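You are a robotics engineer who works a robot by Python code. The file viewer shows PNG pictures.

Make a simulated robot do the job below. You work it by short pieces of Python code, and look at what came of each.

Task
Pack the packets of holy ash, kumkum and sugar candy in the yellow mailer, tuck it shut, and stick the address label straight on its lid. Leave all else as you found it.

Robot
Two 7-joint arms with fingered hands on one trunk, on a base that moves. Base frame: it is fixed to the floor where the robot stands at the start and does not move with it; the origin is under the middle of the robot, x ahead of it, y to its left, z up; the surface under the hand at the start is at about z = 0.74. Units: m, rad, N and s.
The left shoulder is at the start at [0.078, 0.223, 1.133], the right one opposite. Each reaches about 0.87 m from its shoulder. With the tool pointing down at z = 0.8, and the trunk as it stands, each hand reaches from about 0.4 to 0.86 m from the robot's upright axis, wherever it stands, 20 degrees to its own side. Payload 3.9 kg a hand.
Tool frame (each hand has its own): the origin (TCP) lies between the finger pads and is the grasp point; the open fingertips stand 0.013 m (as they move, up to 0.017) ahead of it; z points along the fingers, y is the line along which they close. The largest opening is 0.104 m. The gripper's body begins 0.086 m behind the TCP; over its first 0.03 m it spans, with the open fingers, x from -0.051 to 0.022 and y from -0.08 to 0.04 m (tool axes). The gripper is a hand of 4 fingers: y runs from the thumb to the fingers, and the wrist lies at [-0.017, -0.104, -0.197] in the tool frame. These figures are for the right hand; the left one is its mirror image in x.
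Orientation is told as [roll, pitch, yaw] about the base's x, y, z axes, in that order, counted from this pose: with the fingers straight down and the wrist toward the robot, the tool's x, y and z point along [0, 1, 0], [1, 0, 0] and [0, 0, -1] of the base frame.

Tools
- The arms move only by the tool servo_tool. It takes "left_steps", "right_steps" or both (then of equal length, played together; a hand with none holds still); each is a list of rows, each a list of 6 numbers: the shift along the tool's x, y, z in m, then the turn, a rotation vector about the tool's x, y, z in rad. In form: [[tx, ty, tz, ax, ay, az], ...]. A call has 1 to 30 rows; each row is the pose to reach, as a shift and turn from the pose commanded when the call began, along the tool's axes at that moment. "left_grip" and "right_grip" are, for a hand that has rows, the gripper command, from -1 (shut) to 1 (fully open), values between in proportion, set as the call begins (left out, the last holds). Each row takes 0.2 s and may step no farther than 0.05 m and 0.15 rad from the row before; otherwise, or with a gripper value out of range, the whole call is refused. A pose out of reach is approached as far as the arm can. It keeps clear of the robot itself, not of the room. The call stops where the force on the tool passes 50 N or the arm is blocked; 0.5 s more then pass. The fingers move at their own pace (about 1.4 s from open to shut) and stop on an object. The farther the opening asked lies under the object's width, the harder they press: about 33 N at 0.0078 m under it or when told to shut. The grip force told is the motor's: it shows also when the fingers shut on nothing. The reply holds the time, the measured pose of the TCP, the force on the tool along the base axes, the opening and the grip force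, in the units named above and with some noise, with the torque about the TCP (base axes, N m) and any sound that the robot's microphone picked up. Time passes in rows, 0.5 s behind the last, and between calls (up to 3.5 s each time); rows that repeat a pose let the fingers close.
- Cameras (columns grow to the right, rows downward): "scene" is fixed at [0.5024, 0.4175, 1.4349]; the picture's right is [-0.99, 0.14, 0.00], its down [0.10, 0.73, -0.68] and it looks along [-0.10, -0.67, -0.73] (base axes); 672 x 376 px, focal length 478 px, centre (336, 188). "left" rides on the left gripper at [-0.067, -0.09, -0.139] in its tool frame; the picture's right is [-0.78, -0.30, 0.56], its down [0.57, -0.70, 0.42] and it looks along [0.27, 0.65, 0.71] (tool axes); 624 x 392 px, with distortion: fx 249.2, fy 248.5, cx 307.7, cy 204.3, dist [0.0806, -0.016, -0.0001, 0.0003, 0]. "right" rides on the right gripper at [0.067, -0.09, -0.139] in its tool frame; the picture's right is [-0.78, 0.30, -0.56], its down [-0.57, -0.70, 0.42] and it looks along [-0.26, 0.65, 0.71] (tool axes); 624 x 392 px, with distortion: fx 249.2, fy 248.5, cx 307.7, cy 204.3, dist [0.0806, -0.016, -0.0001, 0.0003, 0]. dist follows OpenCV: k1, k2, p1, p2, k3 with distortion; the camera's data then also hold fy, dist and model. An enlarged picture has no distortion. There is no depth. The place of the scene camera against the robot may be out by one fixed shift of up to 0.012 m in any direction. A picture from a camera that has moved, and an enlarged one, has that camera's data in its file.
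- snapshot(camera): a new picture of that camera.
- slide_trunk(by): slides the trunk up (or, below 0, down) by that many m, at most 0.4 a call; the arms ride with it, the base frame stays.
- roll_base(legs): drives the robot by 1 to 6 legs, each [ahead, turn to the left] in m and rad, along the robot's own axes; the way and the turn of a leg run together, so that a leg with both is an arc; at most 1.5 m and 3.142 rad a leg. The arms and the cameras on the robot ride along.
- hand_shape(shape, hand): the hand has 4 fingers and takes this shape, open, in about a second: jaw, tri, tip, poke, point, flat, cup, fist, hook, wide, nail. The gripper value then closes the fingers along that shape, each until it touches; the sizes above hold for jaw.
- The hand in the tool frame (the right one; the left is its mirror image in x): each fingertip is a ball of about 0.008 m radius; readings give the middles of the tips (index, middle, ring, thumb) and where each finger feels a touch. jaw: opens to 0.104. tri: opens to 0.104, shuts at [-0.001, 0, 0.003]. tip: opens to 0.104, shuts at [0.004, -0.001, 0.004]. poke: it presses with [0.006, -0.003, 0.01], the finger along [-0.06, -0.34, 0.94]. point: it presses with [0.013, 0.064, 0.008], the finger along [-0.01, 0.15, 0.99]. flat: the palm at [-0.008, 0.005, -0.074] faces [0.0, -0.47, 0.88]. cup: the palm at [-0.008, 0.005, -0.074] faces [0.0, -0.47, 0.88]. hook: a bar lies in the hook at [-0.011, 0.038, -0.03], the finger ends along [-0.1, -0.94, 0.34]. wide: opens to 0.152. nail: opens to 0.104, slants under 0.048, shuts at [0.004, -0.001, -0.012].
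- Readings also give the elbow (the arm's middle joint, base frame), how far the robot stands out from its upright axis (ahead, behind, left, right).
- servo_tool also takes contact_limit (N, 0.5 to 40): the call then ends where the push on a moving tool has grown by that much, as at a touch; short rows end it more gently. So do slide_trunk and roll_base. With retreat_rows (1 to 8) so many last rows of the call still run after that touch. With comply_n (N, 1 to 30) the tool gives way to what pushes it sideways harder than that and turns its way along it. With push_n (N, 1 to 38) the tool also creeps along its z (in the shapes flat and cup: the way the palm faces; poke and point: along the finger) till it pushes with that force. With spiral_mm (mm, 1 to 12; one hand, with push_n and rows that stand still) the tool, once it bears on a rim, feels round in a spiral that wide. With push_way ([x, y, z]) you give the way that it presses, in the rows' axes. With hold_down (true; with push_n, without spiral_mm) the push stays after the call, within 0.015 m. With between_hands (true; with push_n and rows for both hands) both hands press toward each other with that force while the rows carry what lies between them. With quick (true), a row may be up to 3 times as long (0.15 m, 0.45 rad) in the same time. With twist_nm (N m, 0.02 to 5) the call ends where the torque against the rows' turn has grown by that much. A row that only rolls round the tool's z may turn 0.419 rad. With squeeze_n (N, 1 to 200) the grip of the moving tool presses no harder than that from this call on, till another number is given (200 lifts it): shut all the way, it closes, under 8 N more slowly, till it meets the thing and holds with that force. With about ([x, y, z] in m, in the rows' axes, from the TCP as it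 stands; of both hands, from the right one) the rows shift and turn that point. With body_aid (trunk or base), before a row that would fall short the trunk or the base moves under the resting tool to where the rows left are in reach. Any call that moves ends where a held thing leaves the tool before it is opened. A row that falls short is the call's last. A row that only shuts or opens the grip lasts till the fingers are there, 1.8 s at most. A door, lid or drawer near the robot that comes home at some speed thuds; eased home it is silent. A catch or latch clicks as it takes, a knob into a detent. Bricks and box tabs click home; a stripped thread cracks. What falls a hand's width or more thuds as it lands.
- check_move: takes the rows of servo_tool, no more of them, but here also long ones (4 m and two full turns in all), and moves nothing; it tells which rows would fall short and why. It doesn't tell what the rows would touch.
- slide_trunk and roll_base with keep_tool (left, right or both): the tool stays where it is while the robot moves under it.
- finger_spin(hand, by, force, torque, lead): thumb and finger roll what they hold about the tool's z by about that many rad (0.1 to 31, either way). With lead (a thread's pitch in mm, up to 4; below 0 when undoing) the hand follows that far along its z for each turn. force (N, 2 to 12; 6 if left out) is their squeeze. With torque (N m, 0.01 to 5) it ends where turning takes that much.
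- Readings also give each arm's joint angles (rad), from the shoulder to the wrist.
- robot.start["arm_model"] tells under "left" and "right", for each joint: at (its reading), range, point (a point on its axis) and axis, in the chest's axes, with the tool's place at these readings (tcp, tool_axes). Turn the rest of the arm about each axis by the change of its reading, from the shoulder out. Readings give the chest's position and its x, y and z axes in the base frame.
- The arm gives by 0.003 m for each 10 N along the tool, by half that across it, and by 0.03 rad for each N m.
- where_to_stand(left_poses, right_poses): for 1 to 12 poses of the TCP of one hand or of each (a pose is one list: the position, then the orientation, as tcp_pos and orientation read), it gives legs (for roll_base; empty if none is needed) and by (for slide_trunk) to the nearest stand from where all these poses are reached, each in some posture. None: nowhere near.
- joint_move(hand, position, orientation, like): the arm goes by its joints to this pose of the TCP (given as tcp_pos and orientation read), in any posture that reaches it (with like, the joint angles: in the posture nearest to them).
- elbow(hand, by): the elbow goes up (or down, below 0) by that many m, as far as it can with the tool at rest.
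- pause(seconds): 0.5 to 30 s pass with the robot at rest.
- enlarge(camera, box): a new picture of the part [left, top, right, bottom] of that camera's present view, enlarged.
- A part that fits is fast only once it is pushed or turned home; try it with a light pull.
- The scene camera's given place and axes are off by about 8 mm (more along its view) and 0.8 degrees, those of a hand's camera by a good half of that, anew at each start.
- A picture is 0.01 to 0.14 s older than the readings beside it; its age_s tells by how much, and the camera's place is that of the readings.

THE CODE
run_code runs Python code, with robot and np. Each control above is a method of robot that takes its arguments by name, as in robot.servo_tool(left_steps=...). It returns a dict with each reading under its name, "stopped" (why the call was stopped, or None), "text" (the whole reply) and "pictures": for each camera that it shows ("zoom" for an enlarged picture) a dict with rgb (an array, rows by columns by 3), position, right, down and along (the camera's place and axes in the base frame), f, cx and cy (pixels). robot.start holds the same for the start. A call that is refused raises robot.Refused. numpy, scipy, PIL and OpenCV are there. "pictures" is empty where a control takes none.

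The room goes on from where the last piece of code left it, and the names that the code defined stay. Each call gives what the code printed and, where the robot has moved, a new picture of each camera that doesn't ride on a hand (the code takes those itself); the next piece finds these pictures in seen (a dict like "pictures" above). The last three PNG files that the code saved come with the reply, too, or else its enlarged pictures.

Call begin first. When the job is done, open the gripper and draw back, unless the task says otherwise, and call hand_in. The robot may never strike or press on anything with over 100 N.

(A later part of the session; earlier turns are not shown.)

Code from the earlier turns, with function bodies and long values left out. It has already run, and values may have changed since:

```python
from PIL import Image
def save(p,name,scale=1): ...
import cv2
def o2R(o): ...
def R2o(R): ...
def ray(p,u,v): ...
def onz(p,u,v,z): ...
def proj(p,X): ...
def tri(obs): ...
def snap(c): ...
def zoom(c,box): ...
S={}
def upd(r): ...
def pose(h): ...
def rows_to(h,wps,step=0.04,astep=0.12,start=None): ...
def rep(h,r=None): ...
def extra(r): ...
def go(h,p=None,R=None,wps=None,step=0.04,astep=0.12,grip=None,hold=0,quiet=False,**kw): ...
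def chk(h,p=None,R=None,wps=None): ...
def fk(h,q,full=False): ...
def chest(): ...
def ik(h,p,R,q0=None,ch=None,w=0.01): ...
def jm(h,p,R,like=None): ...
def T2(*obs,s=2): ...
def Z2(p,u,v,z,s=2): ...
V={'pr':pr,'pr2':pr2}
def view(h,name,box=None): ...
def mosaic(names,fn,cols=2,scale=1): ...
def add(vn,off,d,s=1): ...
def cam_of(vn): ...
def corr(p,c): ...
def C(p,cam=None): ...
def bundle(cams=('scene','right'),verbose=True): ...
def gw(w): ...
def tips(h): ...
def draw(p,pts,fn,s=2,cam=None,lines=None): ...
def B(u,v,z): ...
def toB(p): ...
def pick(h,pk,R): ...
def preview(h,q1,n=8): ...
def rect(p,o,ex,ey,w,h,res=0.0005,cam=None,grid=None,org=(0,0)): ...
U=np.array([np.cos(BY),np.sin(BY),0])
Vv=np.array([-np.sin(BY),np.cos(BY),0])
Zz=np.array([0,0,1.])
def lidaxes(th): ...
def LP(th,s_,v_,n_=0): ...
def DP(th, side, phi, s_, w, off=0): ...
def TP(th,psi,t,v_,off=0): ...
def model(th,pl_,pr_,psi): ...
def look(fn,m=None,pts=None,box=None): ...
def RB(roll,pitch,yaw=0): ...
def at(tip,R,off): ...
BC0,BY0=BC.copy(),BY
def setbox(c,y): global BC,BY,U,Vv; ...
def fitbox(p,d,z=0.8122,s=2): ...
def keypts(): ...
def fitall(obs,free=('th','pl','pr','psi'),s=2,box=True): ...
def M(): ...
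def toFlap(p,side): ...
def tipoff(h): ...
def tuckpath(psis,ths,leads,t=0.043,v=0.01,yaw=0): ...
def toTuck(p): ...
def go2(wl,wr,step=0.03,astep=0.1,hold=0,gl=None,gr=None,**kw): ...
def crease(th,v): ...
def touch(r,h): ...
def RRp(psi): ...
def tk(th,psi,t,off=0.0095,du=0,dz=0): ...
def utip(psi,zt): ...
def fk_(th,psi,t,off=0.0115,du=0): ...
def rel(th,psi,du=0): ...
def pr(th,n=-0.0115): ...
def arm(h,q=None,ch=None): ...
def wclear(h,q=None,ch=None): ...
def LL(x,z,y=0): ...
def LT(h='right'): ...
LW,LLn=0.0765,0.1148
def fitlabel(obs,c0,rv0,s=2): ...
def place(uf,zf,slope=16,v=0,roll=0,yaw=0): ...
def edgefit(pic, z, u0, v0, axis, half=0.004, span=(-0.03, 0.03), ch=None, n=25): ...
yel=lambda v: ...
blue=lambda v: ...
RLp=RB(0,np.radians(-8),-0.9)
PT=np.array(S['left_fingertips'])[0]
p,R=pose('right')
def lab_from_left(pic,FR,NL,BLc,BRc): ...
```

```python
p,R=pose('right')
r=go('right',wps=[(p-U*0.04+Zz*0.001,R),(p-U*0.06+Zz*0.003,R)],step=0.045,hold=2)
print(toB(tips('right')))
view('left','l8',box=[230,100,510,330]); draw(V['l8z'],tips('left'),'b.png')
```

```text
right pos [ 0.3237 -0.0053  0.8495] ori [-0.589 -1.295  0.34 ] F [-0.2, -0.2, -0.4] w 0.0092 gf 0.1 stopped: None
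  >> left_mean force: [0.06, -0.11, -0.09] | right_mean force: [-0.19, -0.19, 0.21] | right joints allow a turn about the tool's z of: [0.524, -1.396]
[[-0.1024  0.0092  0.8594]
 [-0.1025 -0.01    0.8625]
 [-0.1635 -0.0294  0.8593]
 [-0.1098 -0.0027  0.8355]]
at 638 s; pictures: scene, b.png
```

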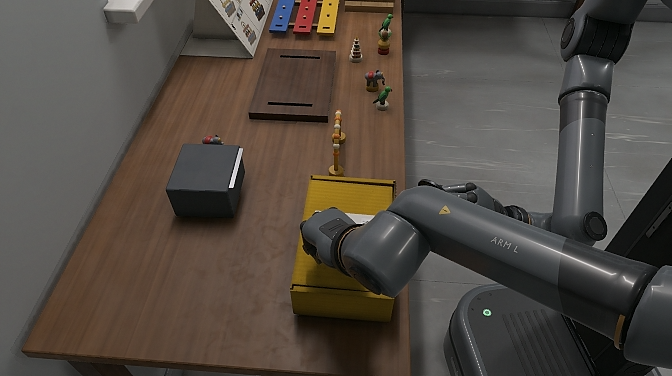

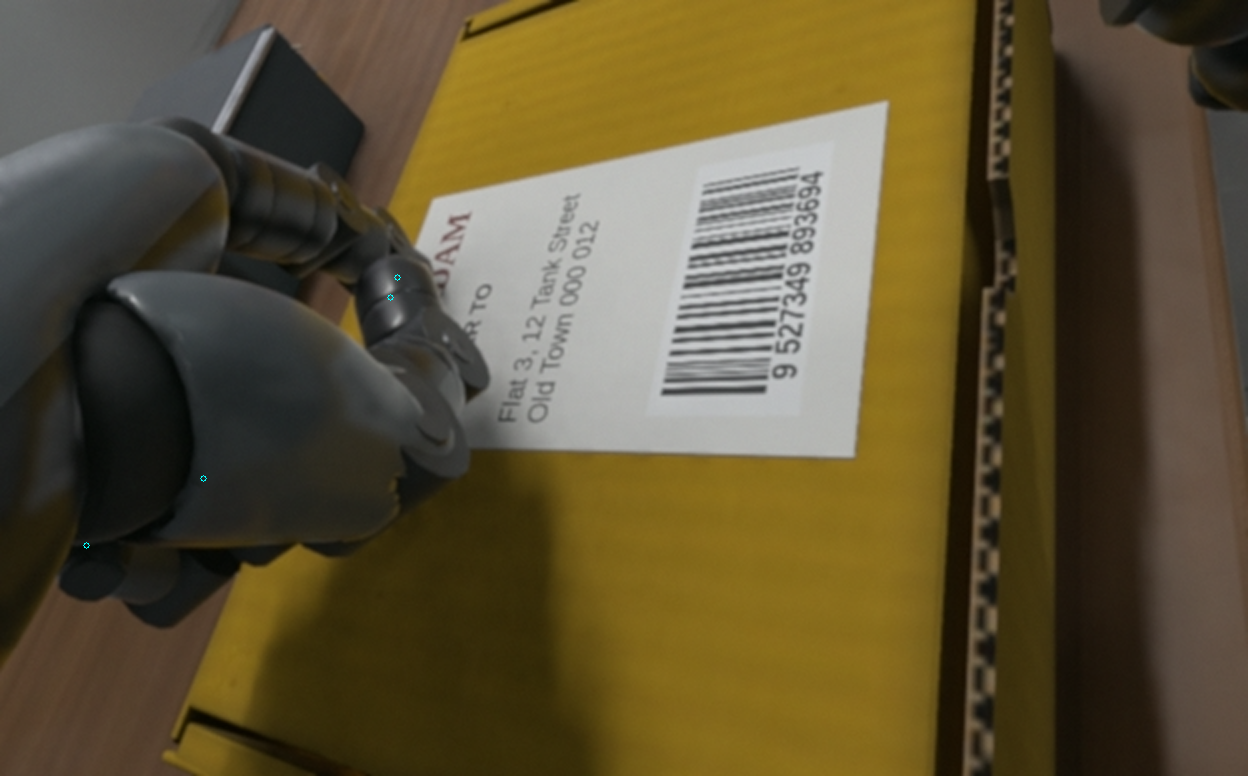

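```python
p,R=pose('left')
go('left',wps=[(p+Zz*0.03,R),(p+Zz*0.09+Vv*0.16-U*0.10,RB(0,np.radians(-8),-0.3))],step=0.02)
zs=look('a.png',None,box=[275,165,435,305])
def lidz(u): return 0.8135+(u-0.06)*0.022
def measure(zs):
    print('lid back edge ',edgefit(zs,0.814,0.0745,0,'u',span=(-0.09,0.09),ch=yel))
    print('lid left edge ',edgefit(zs,lambda s:lidz(s),0,0.1045,'v',half=0.003,span=(-0.055,0.055),ch=yel))
    print('lid right edge',edgefit(zs,lambda s:lidz(s),0,-0.1045,'v',half=0.003,span=(-0.055,0.055),ch=yel))
    print('lid front edge',edgefit(zs,lidz(-0.068),-0.067,0,'u',half=0.003,span=(-0.09,0.09),ch=yel))
    print('label far  ',edgefit(zs,lidz(0.056),0.056,0,'u',half=0.006,span=(-0.03,0.03),ch=blue))
    print('label near ',edgefit(zs,lidz(-0.058),-0.058,0,'u',half=0.006,span=(-0.03,0.03),ch=blue))
    print('label left ',edgefit(zs,lambda s:lidz(s),0,0.041,'v',half=0.004,span=(-0.05,0.05),ch=blue))
    print('label right',edgefit(zs,lambda s:lidz(s),0,-0.037,'v',half=0.004,span=(-0.05,0.05),ch=blue))
measure(zs)
```

```text
left pos [0.404  0.1982 0.9044] ori [-0.004 -0.14  -0.542] F [0.5, 0.1, 0.2] w 0.0 gf 0.0 stopped: None
  >> left joints allow a turn about the tool's z of: [0.349, -2.269]
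lid back edge  (np.float64(0.0755), np.float64(0.1), 0.12)
lid left edge  (np.float64(0.1066), np.float64(0.01), 1.04)
lid right edge (np.float64(-0.103), np.float64(-0.33), 0.18)
lid front edge (np.float64(-0.0692), np.float64(0.0), 0.22)
label far   (np.float64(0.0565), np.float64(0.63), 0.14)
label near  (np.float64(-0.0574), np.float64(0.64), 0.12)
label left  (np.float64(0.0409), np.float64(0.23), 0.17)
label right (np.float64(-0.0349), np.float64(0.19), 0.19)
at 641 s; pictures: scene, a.png
```

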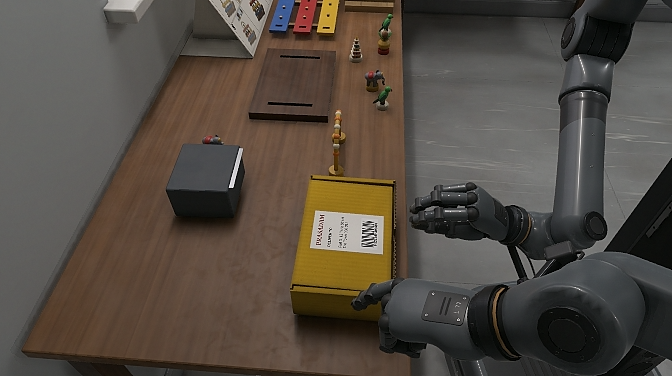

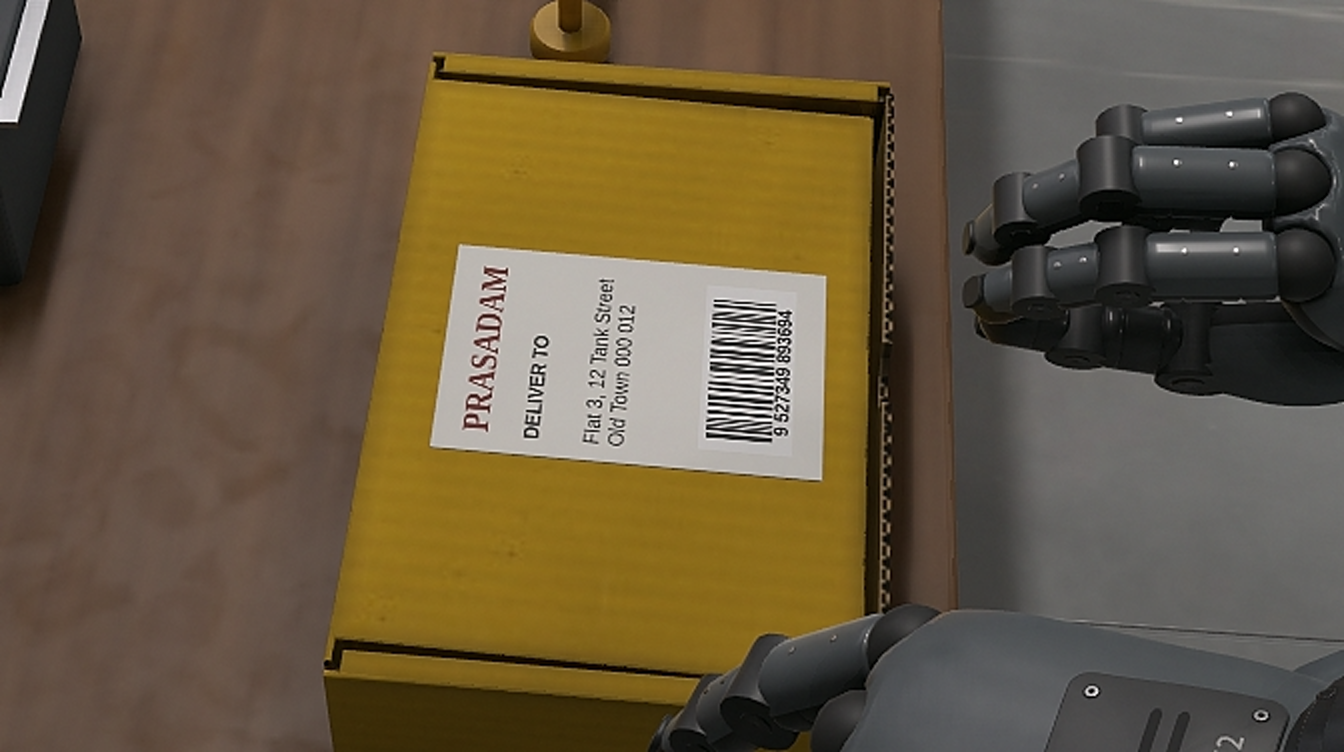

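```python
go('left',np.array([0.28,0.30,0.95]),RB(0,0,0.2),step=0.03)
p,R=pose('right')
RPs=RB(0,np.radians(-18),0.2)
TO=np.array([-0.002,0,0.003])
def above(u,v,h): return at(B(u,v,lidz(u)+0.0085+h),RPs,TO)
wps=[(p+Zz*0.05,R),above(0,0.003,0.05),above(0,0.003,0.008)]
chk('right',wps=wps)
go('right',wps=wps[:2],step=0.025,astep=0.08,grip=-1,squeeze_n=20)
go('right',wps=wps[2:],step=0.012,hold=1)
print(S['right_fingertips'],toB(tips('right')),wclear('right'))
def press(u,v,n=8):
    go('right',wps=[above(u,v,0.004)],step=0.012,quiet=True)
    r=go('right',wps=[above(u,v,-0.004)],step=0.001,contact_limit=3,quiet=True)
    p,R=pose('right')
    r=upd(robot.servo_tool(right_steps=[[0]*6]*10,push_n=n,push_way=list(map(float,R.T@(-Zz)))))
    print((u,v),'F',S['right_contact_force'],r.get('right_mean force'),toB(tips('right'))[[0,1,3]].round(4).tolist(),r['stopped']); extra(r)
    p,R=pose('right')
    go('right',wps=[(p+Zz*0.012,R)],step=0.004,quiet=True)
press(0,0.003)
zs=look('a.png',None,box=[275,165,435,305])
```

```text
left pos [0.2788 0.3015 0.9515] ori [-0.002 -0.003 -0.036] F [0.5, 1.0, 0.1] w 0.0 gf 0.0 stopped: None
  >> left joints allow a turn about the tool's z of: [0.524, -1.222]
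every row is in reach
right fingertips at the last pose, as now bent (base frame): [[0.443, -0.019, 0.83], [0.443, -0.038, 0.83], [0.405, -0.055, 0.879], [0.417, -0.026, 0.823]]
right pos [ 0.429  -0.0281  0.8716] ori [-0.003 -0.318 -0.046] F [-1.3, 1.1, -0.1] w 0.0 gf 19.7 stopped: None
  >> right joints allow a turn about the tool's z of: [0.698, 0.0]
right pos [ 0.4308 -0.0247  0.832 ] ori [ 0.    -0.312 -0.036] F [0.7, 0.1, -0.5] w 0.0 gf 19.9 stopped: None
  >> right joints allow a turn about the tool's z of: [0.698, 0.0]
[[0.0072, 0.0056, 0.0029], [-0.0108, 0.0027, 0.0029], [-0.0301, -0.0039, -0.0641], [0.0004, -0.0029, 0.0015]] [[ 0.0039  0.0141  0.831 ]
 [ 0.0048 -0.0041  0.8301]
 [-0.0176 -0.0284  0.8918]
 [-0.0031  0.0057  0.8297]] (np.float64(0.197), np.float64(0.087))
(0, 0.003) F [-1.3, 0.5, 8.2] [-1.12, -0.53, 7.2] [[0.0045, 0.0147, 0.823], [0.0044, -0.0038, 0.8229], [-0.0025, 0.0057, 0.8236]] None
  >> left_mean force: [-0.05, -0.07, -0.14] | right_mean force: [-1.12, -0.53, 7.2] | right joints allow a turn about the tool's z of: [0.698, 0.0]
at 653 s; pictures: scene, a.png
```

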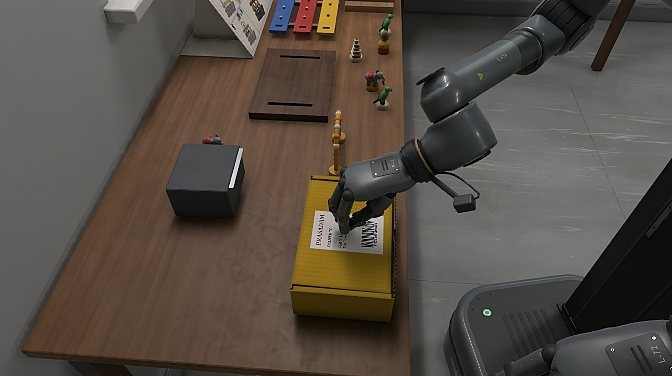

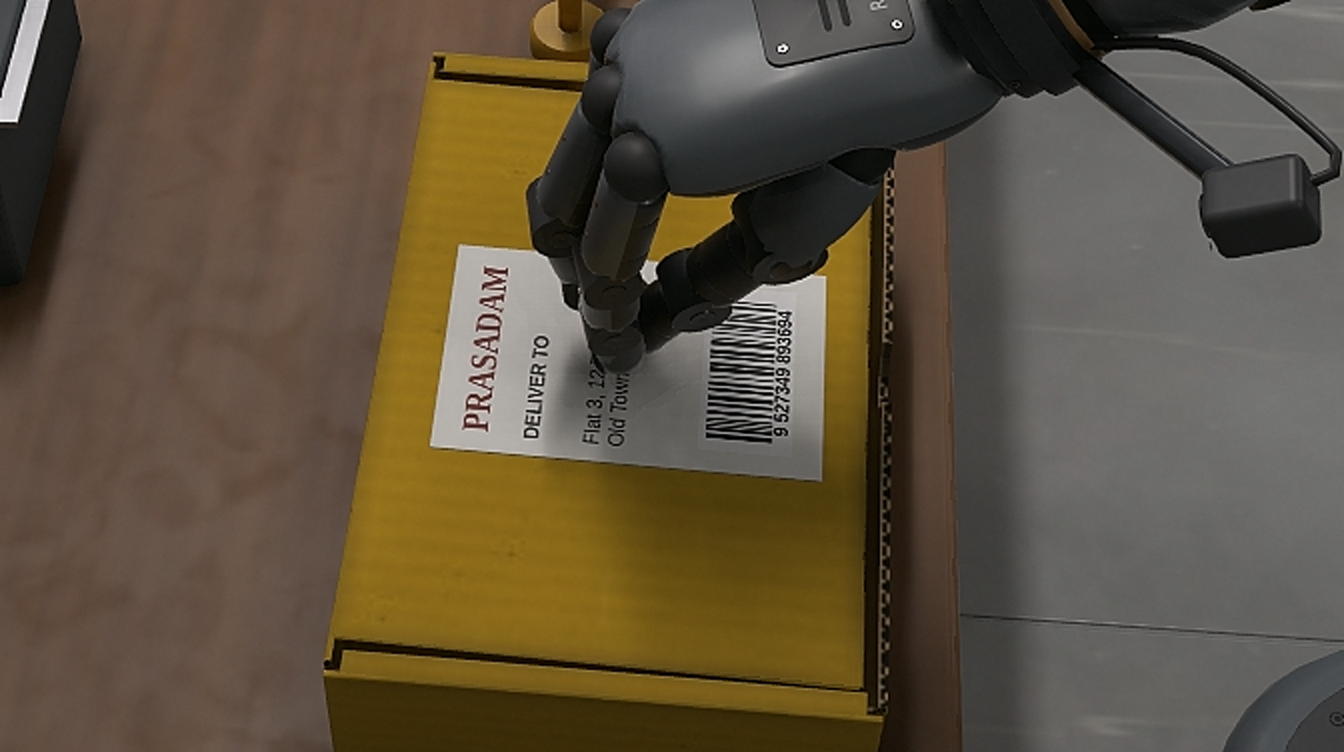

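```python
for u,v in[(0.043,0.001),(0.043,0.021),(0.043,-0.019),(0.015,-0.019),(-0.015,-0.019),(-0.043,-0.019),(-0.043,0.001),(-0.043,0.021),(-0.015,0.021),(0.015,0.021)]:
    go('right',wps=[above(u,v,0.012)],step=0.015,quiet=True)
    press(u,v,9)
go('right',wps=[above(-0.02,-0.02,0.08)],step=0.02)
zs=look('a.png',None,box=[275,165,435,305])
measure(zs)
```

```text
(0.043, 0.001) F [-2.7, -1.7, 8.6] [-2.11, -1.19, 7.65] [[0.0471, 0.0114, 0.8248], [0.047, -0.0071, 0.8247], [0.0402, 0.0016, 0.8249]] None
  >> left_mean force: [-0.1, -0.06, 0.08] | right_mean force: [-2.11, -1.19, 7.65] | right joints allow a turn about the tool's z of: [0.698, 0.0]
(0.043, 0.021) F [0.2, -1.0, 8.3] [-1.12, -1.03, 7.66] [[0.0475, 0.0323, 0.823], [0.0473, 0.0138, 0.8229], [0.0415, 0.0231, 0.8246]] None
  >> left_mean force: [-0.21, -0.05, -0.14] | right_mean force: [-1.12, -1.03, 7.66] | right joints allow a turn about the tool's z of: [0.524, 0.0]
(0.043, -0.019) F [-0.7, -1.7, 8.4] [-1.31, -1.4, 7.73] [[0.0459, -0.0071, 0.8243], [0.0458, -0.0256, 0.8241], [0.0398, -0.0168, 0.825]] None
  >> left_mean force: [-0.03, -0.12, 0.05] | right_mean force: [-1.31, -1.4, 7.73] | right joints allow a turn about the tool's z of: [0.698, 0.0]
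(0.015, -0.019) F [-1.8, 0.1, 8.9] [-1.57, -0.64, 7.89] [[0.0202, -0.0083, 0.8223], [0.0201, -0.0268, 0.8222], [0.0148, -0.0165, 0.8229]] None
  >> left_mean force: [0.01, 0.11, 0.18] | right_mean force: [-1.57, -0.64, 7.89] | right joints allow a turn about the tool's z of: [0.698, 0.0]
(-0.015, -0.019) F [-1.0, -1.8, 8.5] [-1.13, -1.5, 7.82] [[-0.0125, -0.0091, 0.8215], [-0.0127, -0.0276, 0.8214], [-0.0174, -0.0177, 0.8225]] None
  >> left_mean force: [0.03, 0.09, 0.02] | right_mean force: [-1.13, -1.5, 7.82] | right joints allow a turn about the tool's z of: [0.698, 0.0]
(-0.043, -0.019) F [-3.0, -1.6, 9.2] [-1.85, -1.2, 8.15] [[-0.0399, -0.0089, 0.821], [-0.0409, -0.0278, 0.8206], [-0.0456, -0.0169, 0.8214]] None
  >> left_mean force: [-0.05, -0.18, 0.06] | right_mean force: [-1.85, -1.2, 8.15] | right joints allow a turn about the tool's z of: [0.698, -0.175]
(-0.043, 0.001) F [-1.7, -0.6, 9.0] [-1.61, -0.07, 8.06] [[-0.0391, 0.0115, 0.8217], [-0.0401, -0.0071, 0.8198], [-0.0448, 0.0035, 0.822]] None
  >> left_mean force: [0.16, -0.13, 0.09] | right_mean force: [-1.61, -0.07, 8.06] | right joints allow a turn about the tool's z of: [0.524, -0.175]
(-0.043, 0.021) F [-1.4, -2.4, 8.9] [-1.22, -1.91, 8.22] [[-0.0375, 0.0326, 0.8207], [-0.0396, 0.0136, 0.8192], [-0.0432, 0.0246, 0.8211]] None
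  >> left_mean force: [-0.02, 0.14, -0.06] | right_mean force: [-1.22, -1.91, 8.22] | right joints allow a turn about the tool's z of: [0.524, -0.175]
(-0.015, 0.021) F [-3.0, -2.8, 11.2] [-1.29, -1.52, 7.81] [[-0.0103, 0.0315, 0.8202], [-0.0126, 0.012, 0.8196], [-0.0147, 0.023, 0.8206]] None
  >> left_mean force: [0.08, 0.04, 0.12] | right_mean force: [-1.29, -1.52, 7.81] | right joints allow a turn about the tool's z of: [0.524, -0.175]
(0.015, 0.021) F [-2.3, -0.2, 7.9] [-2.11, -0.77, 7.92] [[0.0211, 0.0321, 0.8218], [0.0177, 0.0125, 0.8224], [0.0152, 0.0242, 0.824]] None
  >> left_mean force: [-0.15, -0.04, -0.02] | right_mean force: [-2.11, -0.77, 7.92] | right joints allow a turn about the tool's z of: [0.524, -0.175]
right pos [ 0.4056 -0.0442  0.9037] ori [-0.002 -0.314 -0.038] F [-0.3, 0.1, -0.3] w 0.0 gf 19.7 stopped: None
  >> right joints allow a turn about the tool's z of: [0.873, 0.0]
lid back edge  (np.float64(0.0759), np.float64(0.06), 0.14)
lid left edge  (np.float64(0.1066), np.float64(-0.0), 0.01)
lid right edge (np.float64(-0.1027), np.float64(-0.27), 0.84)
lid front edge (np.float64(-0.0692), np.float64(0.0), 0.01)
label far   (np.float64(0.0568), np.float64(0.72), 0.13)
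label near  (np.float64(-0.0571), np.float64(0.53), 0.14)
label left  (np.float64(0.0412), np.float64(0.13), 0.18)
label right (np.float64(-0.0347), np.float64(0.14), 0.18)
at 720 s; pictures: scene, a.png
```

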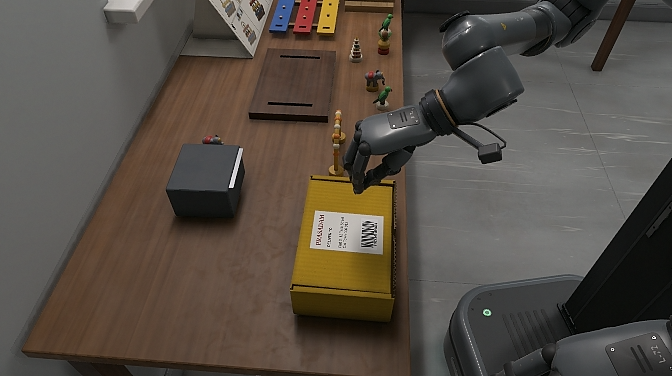

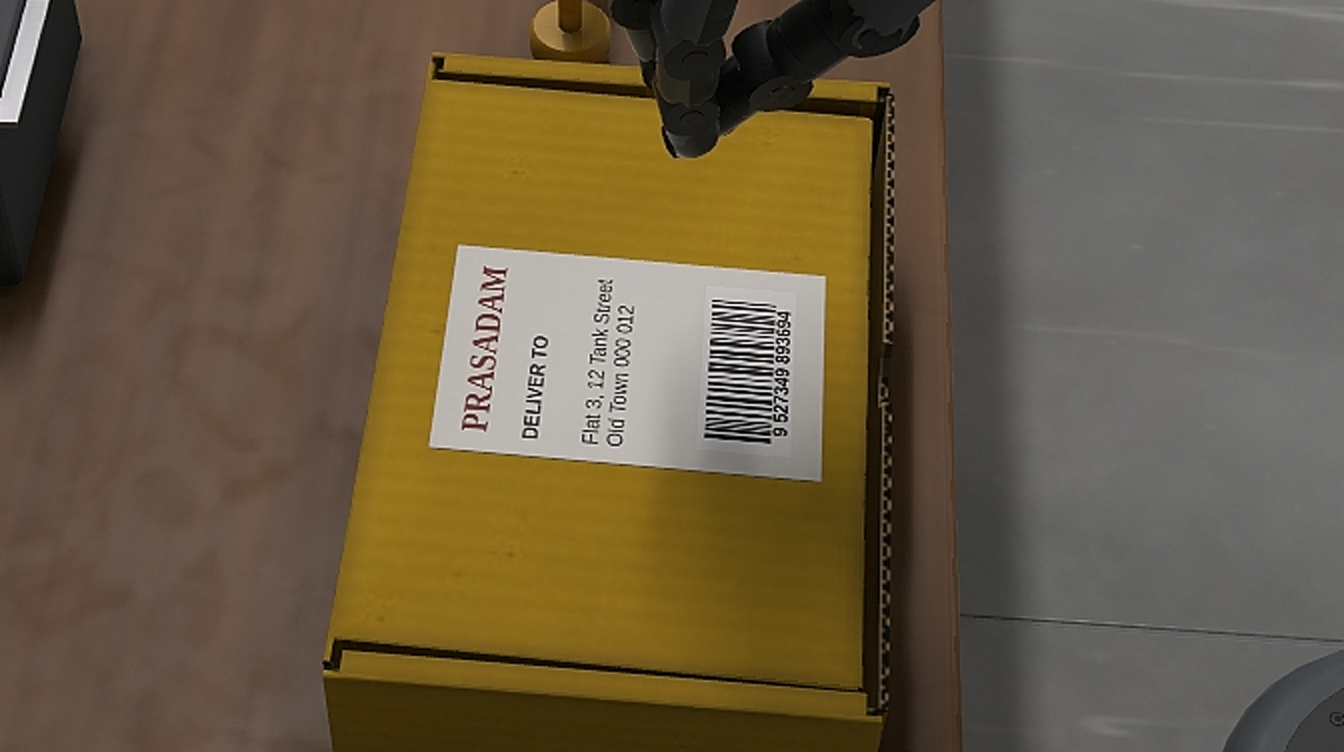

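```python
go('right',wps=[above(-0.005,0.001,0.02),above(-0.005,0.001,0.004)],step=0.015,quiet=True)
go('right',wps=[above(-0.005,0.001,-0.004)],step=0.001,contact_limit=2)
p,R=pose('right')
r=upd(robot.servo_tool(right_steps=[[0]*6]*5,push_n=3,push_way=list(map(float,R.T@(-Zz))))); rep('right')
t0=toB(tips('right'))
rows=[list(map(float,np.r_[R.T@(U*0.001*min(i+1,7)),0,0,0])) for i in range(10)]
r=upd(robot.servo_tool(right_steps=rows,push_n=3,push_way=list(map(float,R.T@(-Zz))))); rep('right'); extra(r)
print(toB(tips('right'))-t0)
p,R=pose('right')
go('right',wps=[(p+Zz*0.012,R)],step=0.004,quiet=True)
go('right',wps=[above(-0.02,-0.02,0.08)],step=0.02)
zs=look('a.png',None,box=[275,165,435,305])
measure(zs)
```

```text
right pos [ 0.424  -0.0253  0.8234] ori [-0.004 -0.313 -0.037] F [-0.4, -0.2, 0.4] w 0.0 gf 19.7 stopped: stopped in row 7 (right hand): the force on the tool changed by as much as was asked; the commanded pose now lies on the row's line, as far along as the tool got
  >> right joints allow a turn about the tool's z of: [0.698, 0.0] | stopped in row 7 (right hand): the force on the tool changed by as much as was asked; the commanded pose now lies on the row's line, as far along as the tool got
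right pos [ 0.4241 -0.0248  0.8232] ori [ 0.006 -0.319 -0.042] F [-0.9, -0.8, 3.5] w 0.0 gf 19.5 stopped: None
right pos [ 0.431  -0.0265  0.8229] ori [ 0.006 -0.319 -0.042] F [0.6, 0.2, 2.5] w 0.0 gf 19.7 stopped: None
  >> left_mean force: [0.11, -0.31, 0.21] | right_mean force: [-0.83, 0.03, 3.1] | right joints allow a turn about the tool's z of: [0.698, 0.0]
[[ 0.0071 -0.     -0.0003]
 [ 0.0071 -0.     -0.0003]
 [ 0.0071 -0.     -0.0003]
 [ 0.0071 -0.     -0.0003]]
right pos [ 0.4054 -0.0433  0.9022] ori [ 0.    -0.317 -0.038] F [-0.1, 0.3, -0.5] w 0.0 gf 19.7 stopped: None
  >> right joints allow a turn about the tool's z of: [0.873, 0.0]
lid back edge  (np.float64(0.0759), np.float64(0.03), 0.13)
lid left edge  (np.float64(0.1066), np.float64(-0.0), 0.01)
lid right edge (np.float64(-0.1027), np.float64(-0.33), 1.09)
lid front edge (np.float64(-0.0692), np.float64(0.0), 0.01)
label far   (np.float64(0.0568), np.float64(0.72), 0.12)
label near  (np.float64(-0.057), np.float64(0.58), 0.14)
label left  (np.float64(0.0412), np.float64(0.14), 0.17)
label right (np.float64(-0.0347), np.float64(0.13), 0.18)
at 730 s; pictures: scene, a.png
```

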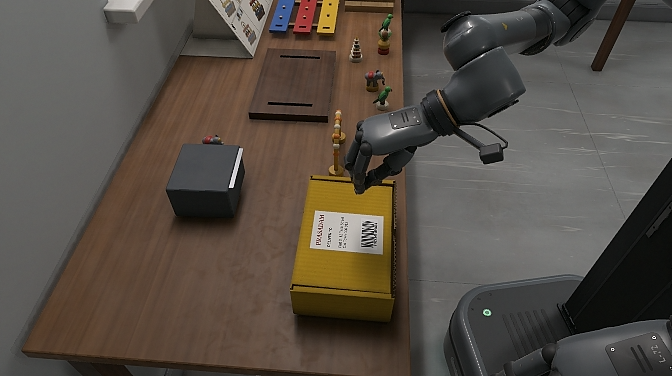

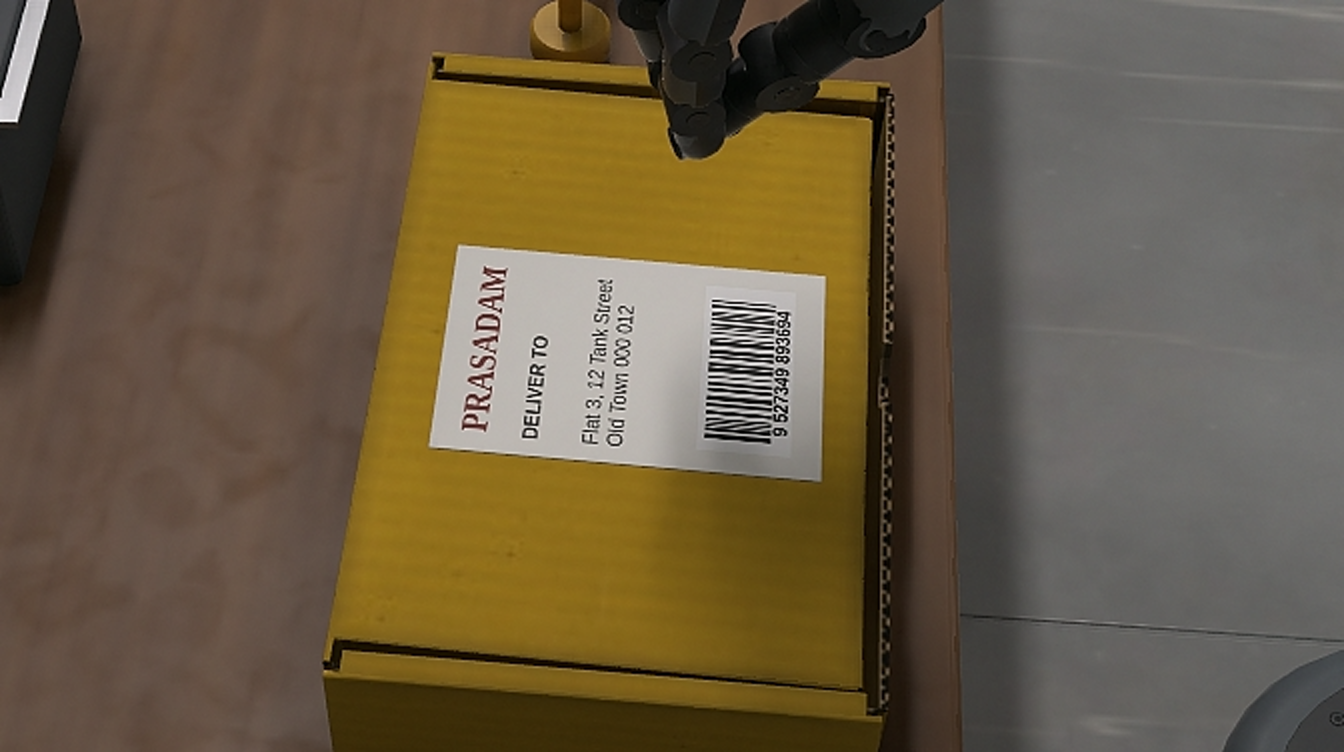

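```python
Rpush=o2R([0,np.radians(-58),BY0])
d=toB(BC0); print('to go',d)
zp=0.785
wps=[(B(-0.13,0.0,0.88),Rpush),(B(-0.105,0.002,zp),Rpush)]
chk('right',wps=wps+[(B(-0.05,0.012,zp),Rpush)])
go('right',wps=wps,step=0.02,astep=0.08,hold=1,contact_limit=None) if False else go('right',wps=wps[:1],step=0.02,astep=0.08)
go('right',wps=wps[1:],step=0.012,hold=1,contact_limit=4)
print(toB(tips('right')),wclear('right'))
go('right',wps=[(B(-0.0885,0.002,zp),Rpush),(B(-0.0885+d[0],0.002+d[1]*0.8,zp),Rpush)],step=0.003,hold=1,contact_limit=4)
p,R=pose('right')
go('right',wps=[(p-U*0.03,R),(p-U*0.07+Zz*0.08,R)],step=0.015)
zs=look('a.png',None,box=[260,165,420,305])
```

```text
to go [0.0339 0.0126 0.8119]
every row is in reach
right fingertips at the last pose, as now bent (base frame): [[0.393, -0.002, 0.789], [0.384, -0.018, 0.786], [0.322, -0.024, 0.816], [0.385, -0.007, 0.785]]
right pos [ 0.3036 -0.0002  0.8807] ori [-0.013 -1.012 -0.209] F [-0.1, 0.6, -0.6] w 0.0 gf 20.1 stopped: None
  >> right joints allow a turn about the tool's z of: [0.873, -1.571]
right pos [ 0.3293 -0.0043  0.7864] ori [ 0.003 -1.014 -0.222] F [0.2, -0.2, -0.3] w 0.0 gf 19.8 stopped: None
  >> right joints allow a turn about the tool's z of: [0.524, -1.745]
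[[-0.0961  0.0088  0.79  ]
 [-0.1017 -0.0098  0.7859]
 [-0.1601 -0.0296  0.8169]
 [-0.1021  0.0014  0.787 ]] (np.float64(0.284), np.float64(0.129))
right pos [ 0.3784 -0.0051  0.7817] ori [ 0.002 -1.012 -0.232] F [-1.5, -1.0, 0.5] w 0.0 gf 19.7 stopped: None
  >> right joints allow a turn about the tool's z of: [0.349, -1.745]
right pos [0.3104 0.0099 0.8644] ori [ 0.004 -1.01  -0.229] F [-0.6, -0.1, 0.0] w 0.0 gf 20.2 stopped: None
  >> right joints allow a turn about the tool's z of: [0.698, -1.571]
at 742 s; pictures: scene, a.png
```

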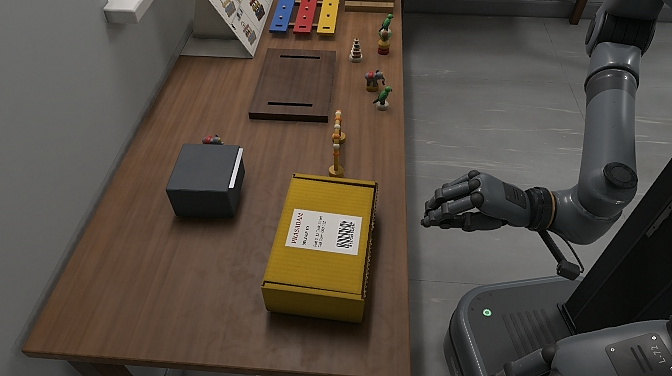

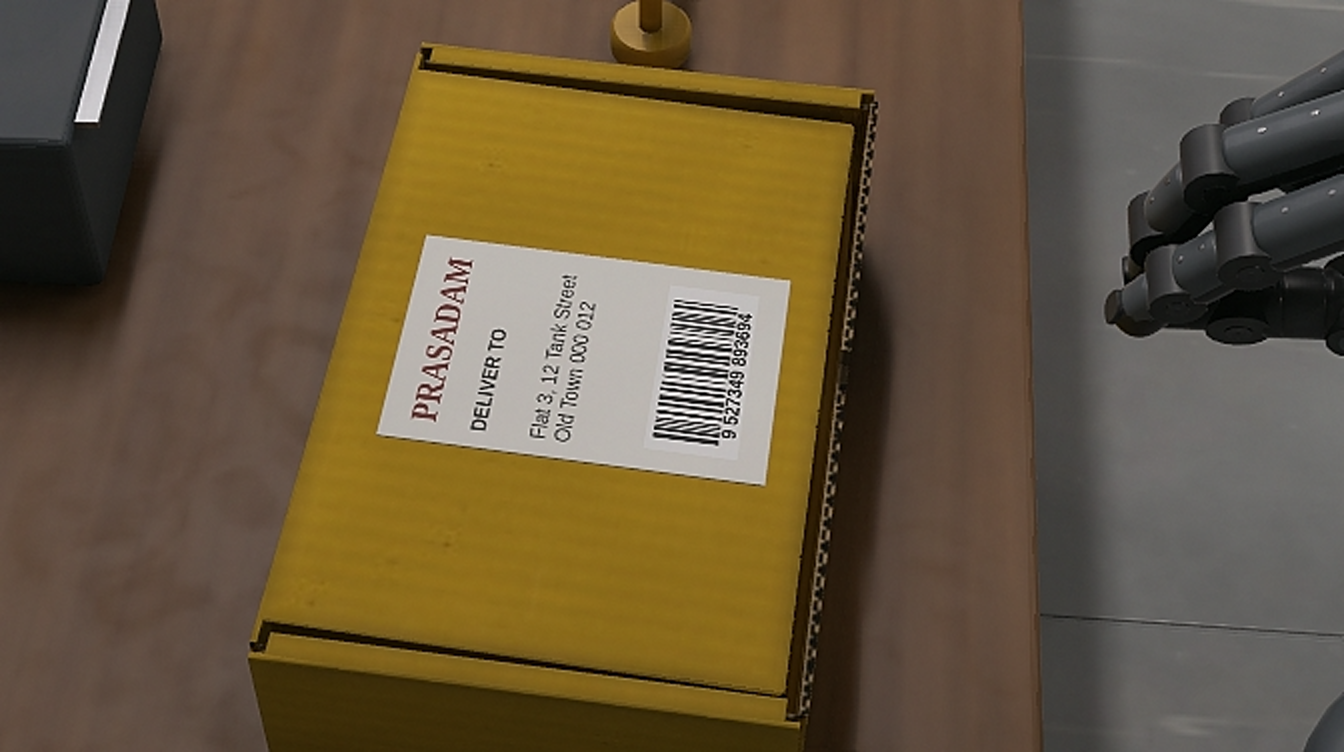

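```python
fitall([(zs,{'BL':(248,652),'BR':(421,43),'FL':(806,725),'FR':(877,93)})],free=())
p,R=pose('right')
go('right',wps=[(np.array([0.24,-0.10,0.93]),o2R([0,np.radians(-35),0.1]))],step=0.03)
r=upd(robot.hand_shape(shape='jaw',hand='right')); r=upd(robot.hand_shape(shape='jaw',hand='left'))
p,R=pose('right'); go('right',p,R,grip=1,hold=3,squeeze_n=200)
p,R=pose('left'); go('left',np.array([0.22,0.28,0.97]),R,grip=1,hold=3,squeeze_n=200)
r=upd(robot.pause(seconds=15)); extra(r)
now=snap('scene'); st=robot.start['pictures']['scene']
Image.fromarray(np.vstack([cv2.resize(st['rgb'][:, :480],None,fx=1.6,fy=1.6,interpolation=cv2.INTER_CUBIC).transpose(1,0,2),cv2.resize(now['rgb'][:, :480],None,fx=1.6,fy=1.6,interpolation=cv2.INTER_CUBIC).transpose(1,0,2)]).transpose(1,0,2).copy()).save('a.png')
zs=look('b.png',None,box=[245,165,405,325]); measure(zs)
view('right','fin',box=[40,110,400,336]); save(V['finz'],'c.png',2)
```

```text
box [ 0.4662 -0.0367] -0.2893 moved [ 0.0001 -0.0104] -3.7 {'th': -1.3, 'pl': 92, 'pr': 89, 'psi': 90} res mm [ 1.8  0.5  1.7  0.4 -2.3 -0.1 -1.4 -0.4]
right pos [ 0.2394 -0.0985  0.9292] ori [-0.007 -0.609  0.106] F [0.1, 0.1, 0.2] w 0.0 gf 20.0 stopped: None
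  >> right joints allow a turn about the tool's z of: [0.349, -0.524]
right pos [ 0.2395 -0.0989  0.9288] ori [-0.006 -0.61   0.102] F [-0.2, -0.1, 0.1] w 0.0964 gf 0.1 stopped: None
  >> left_mean force: [-0.06, -0.11, -0.09] | right_mean force: [0.06, -0.19, -0.18] | right joints allow a turn about the tool's z of: [0.349, -0.524]
left pos [0.2265 0.2796 0.9675] ori [ 0.001 -0.001 -0.04 ] F [0.0, -0.4, 0.4] w 0.0937 gf 0.2 stopped: None
  >> left hand out of reach, approached as far as the arm can: row 2 (row 2: joint 2, 4 at its end (1 is at the shoulder); short by 0.007 m and 0.0 rad) | left joints allow a turn about the tool's z of: [0.349, 0.0]
  >> left_mean force: [0.04, -0.02, -0.03] | right_mean force: [0.07, 0.02, 0.04]
lid back edge  (np.float64(0.0763), np.float64(0.03), 0.15)
lid left edge  (np.float64(0.1066), np.float64(0.0), 0.0)
lid right edge (np.float64(-0.1031), np.float64(-0.47), 0.66)
lid front edge (np.float64(-0.0692), np.float64(0.02), 0.04)
label far   (np.float64(0.0575), np.float64(0.61), 0.16)
label near  (np.float64(-0.0565), np.float64(0.54), 0.17)
label left  (np.float64(0.0409), np.float64(0.19), 0.17)
label right (np.float64(-0.035), np.float64(0.11), 0.15)
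at 767 s; pictures: scene, a.png, b.png, c.png
```

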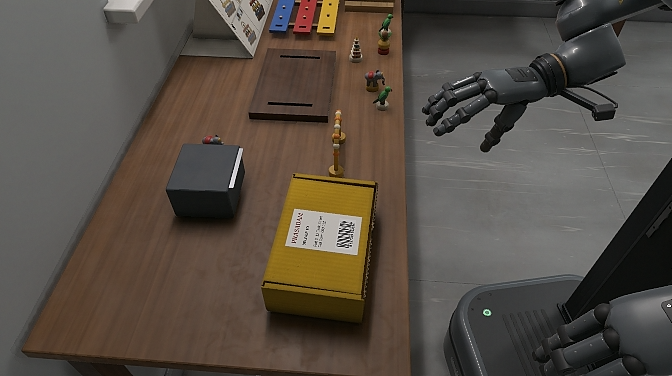

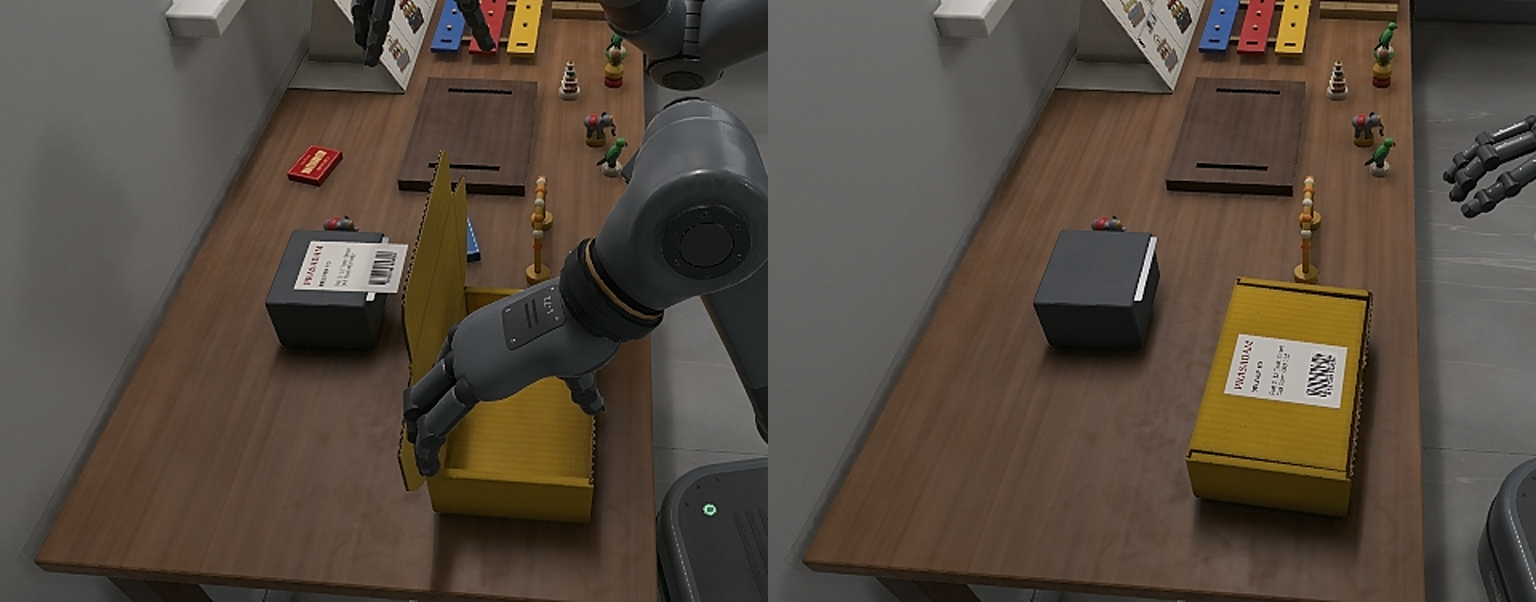

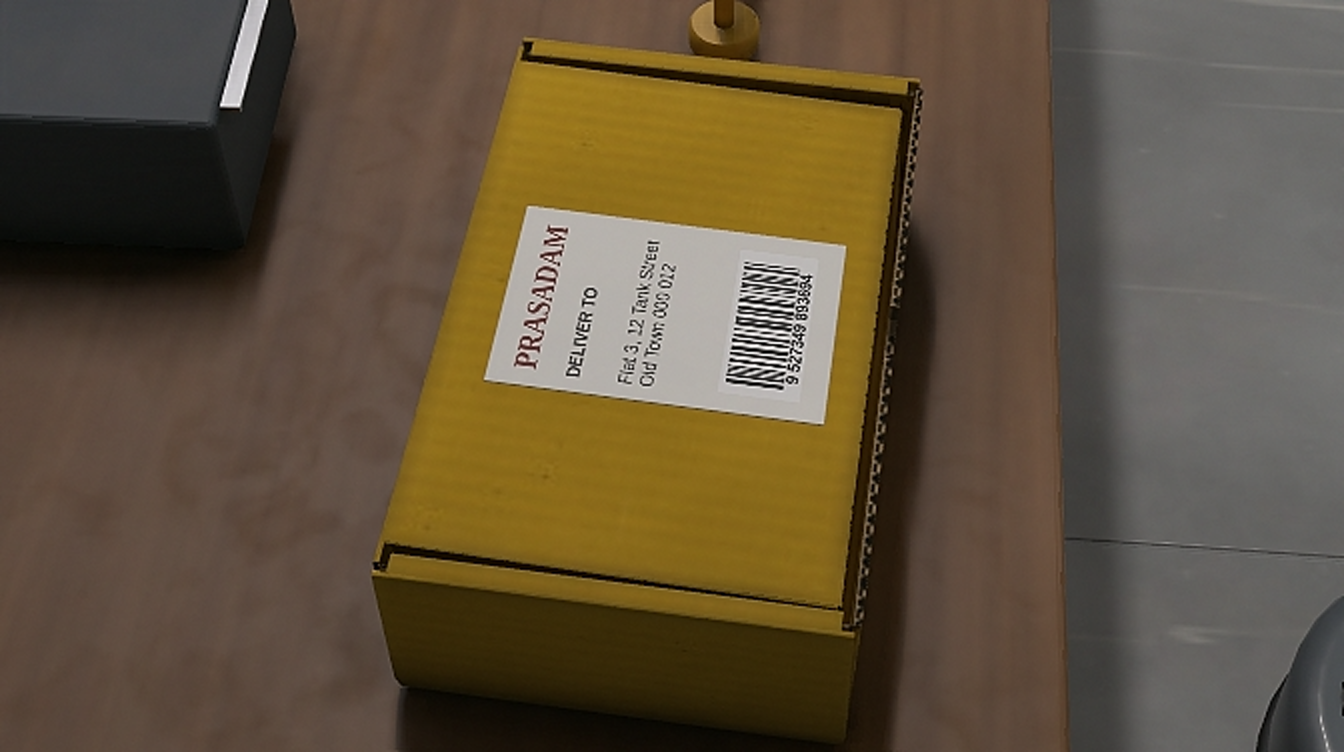

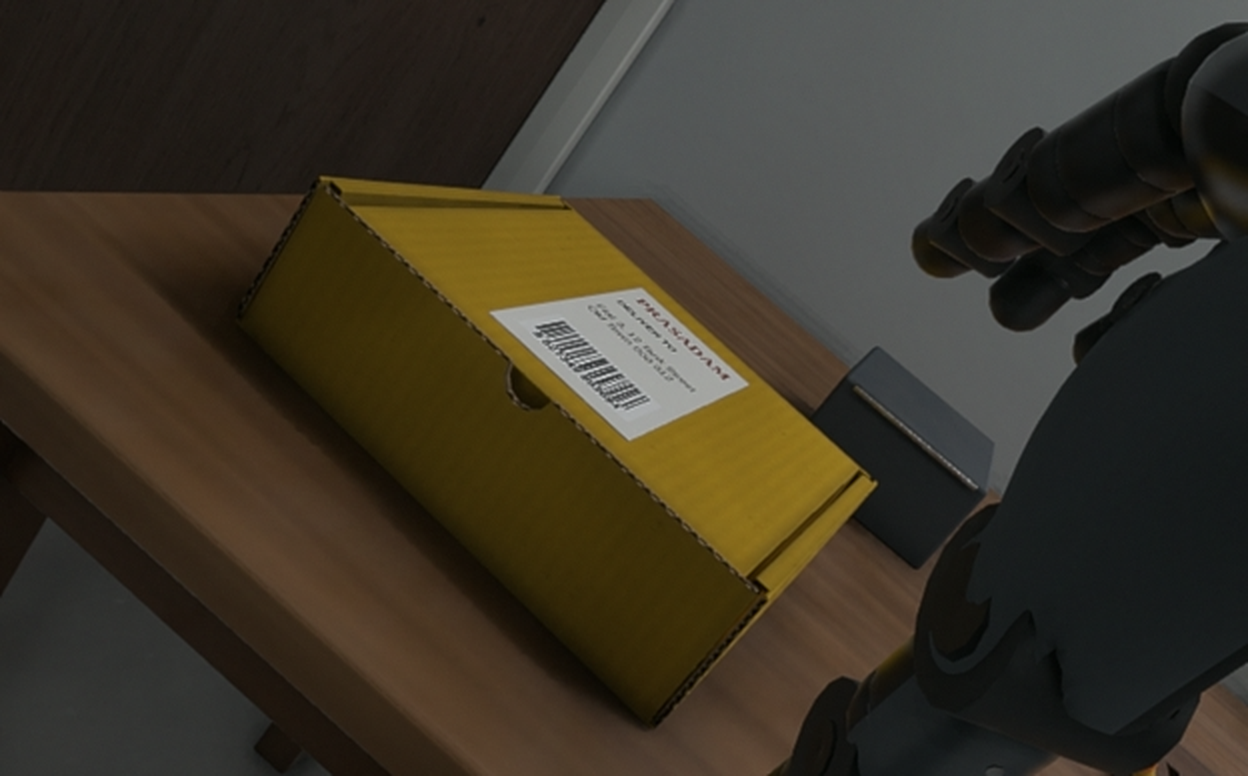

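Request:
hand_in()

```text
Handed in.
```

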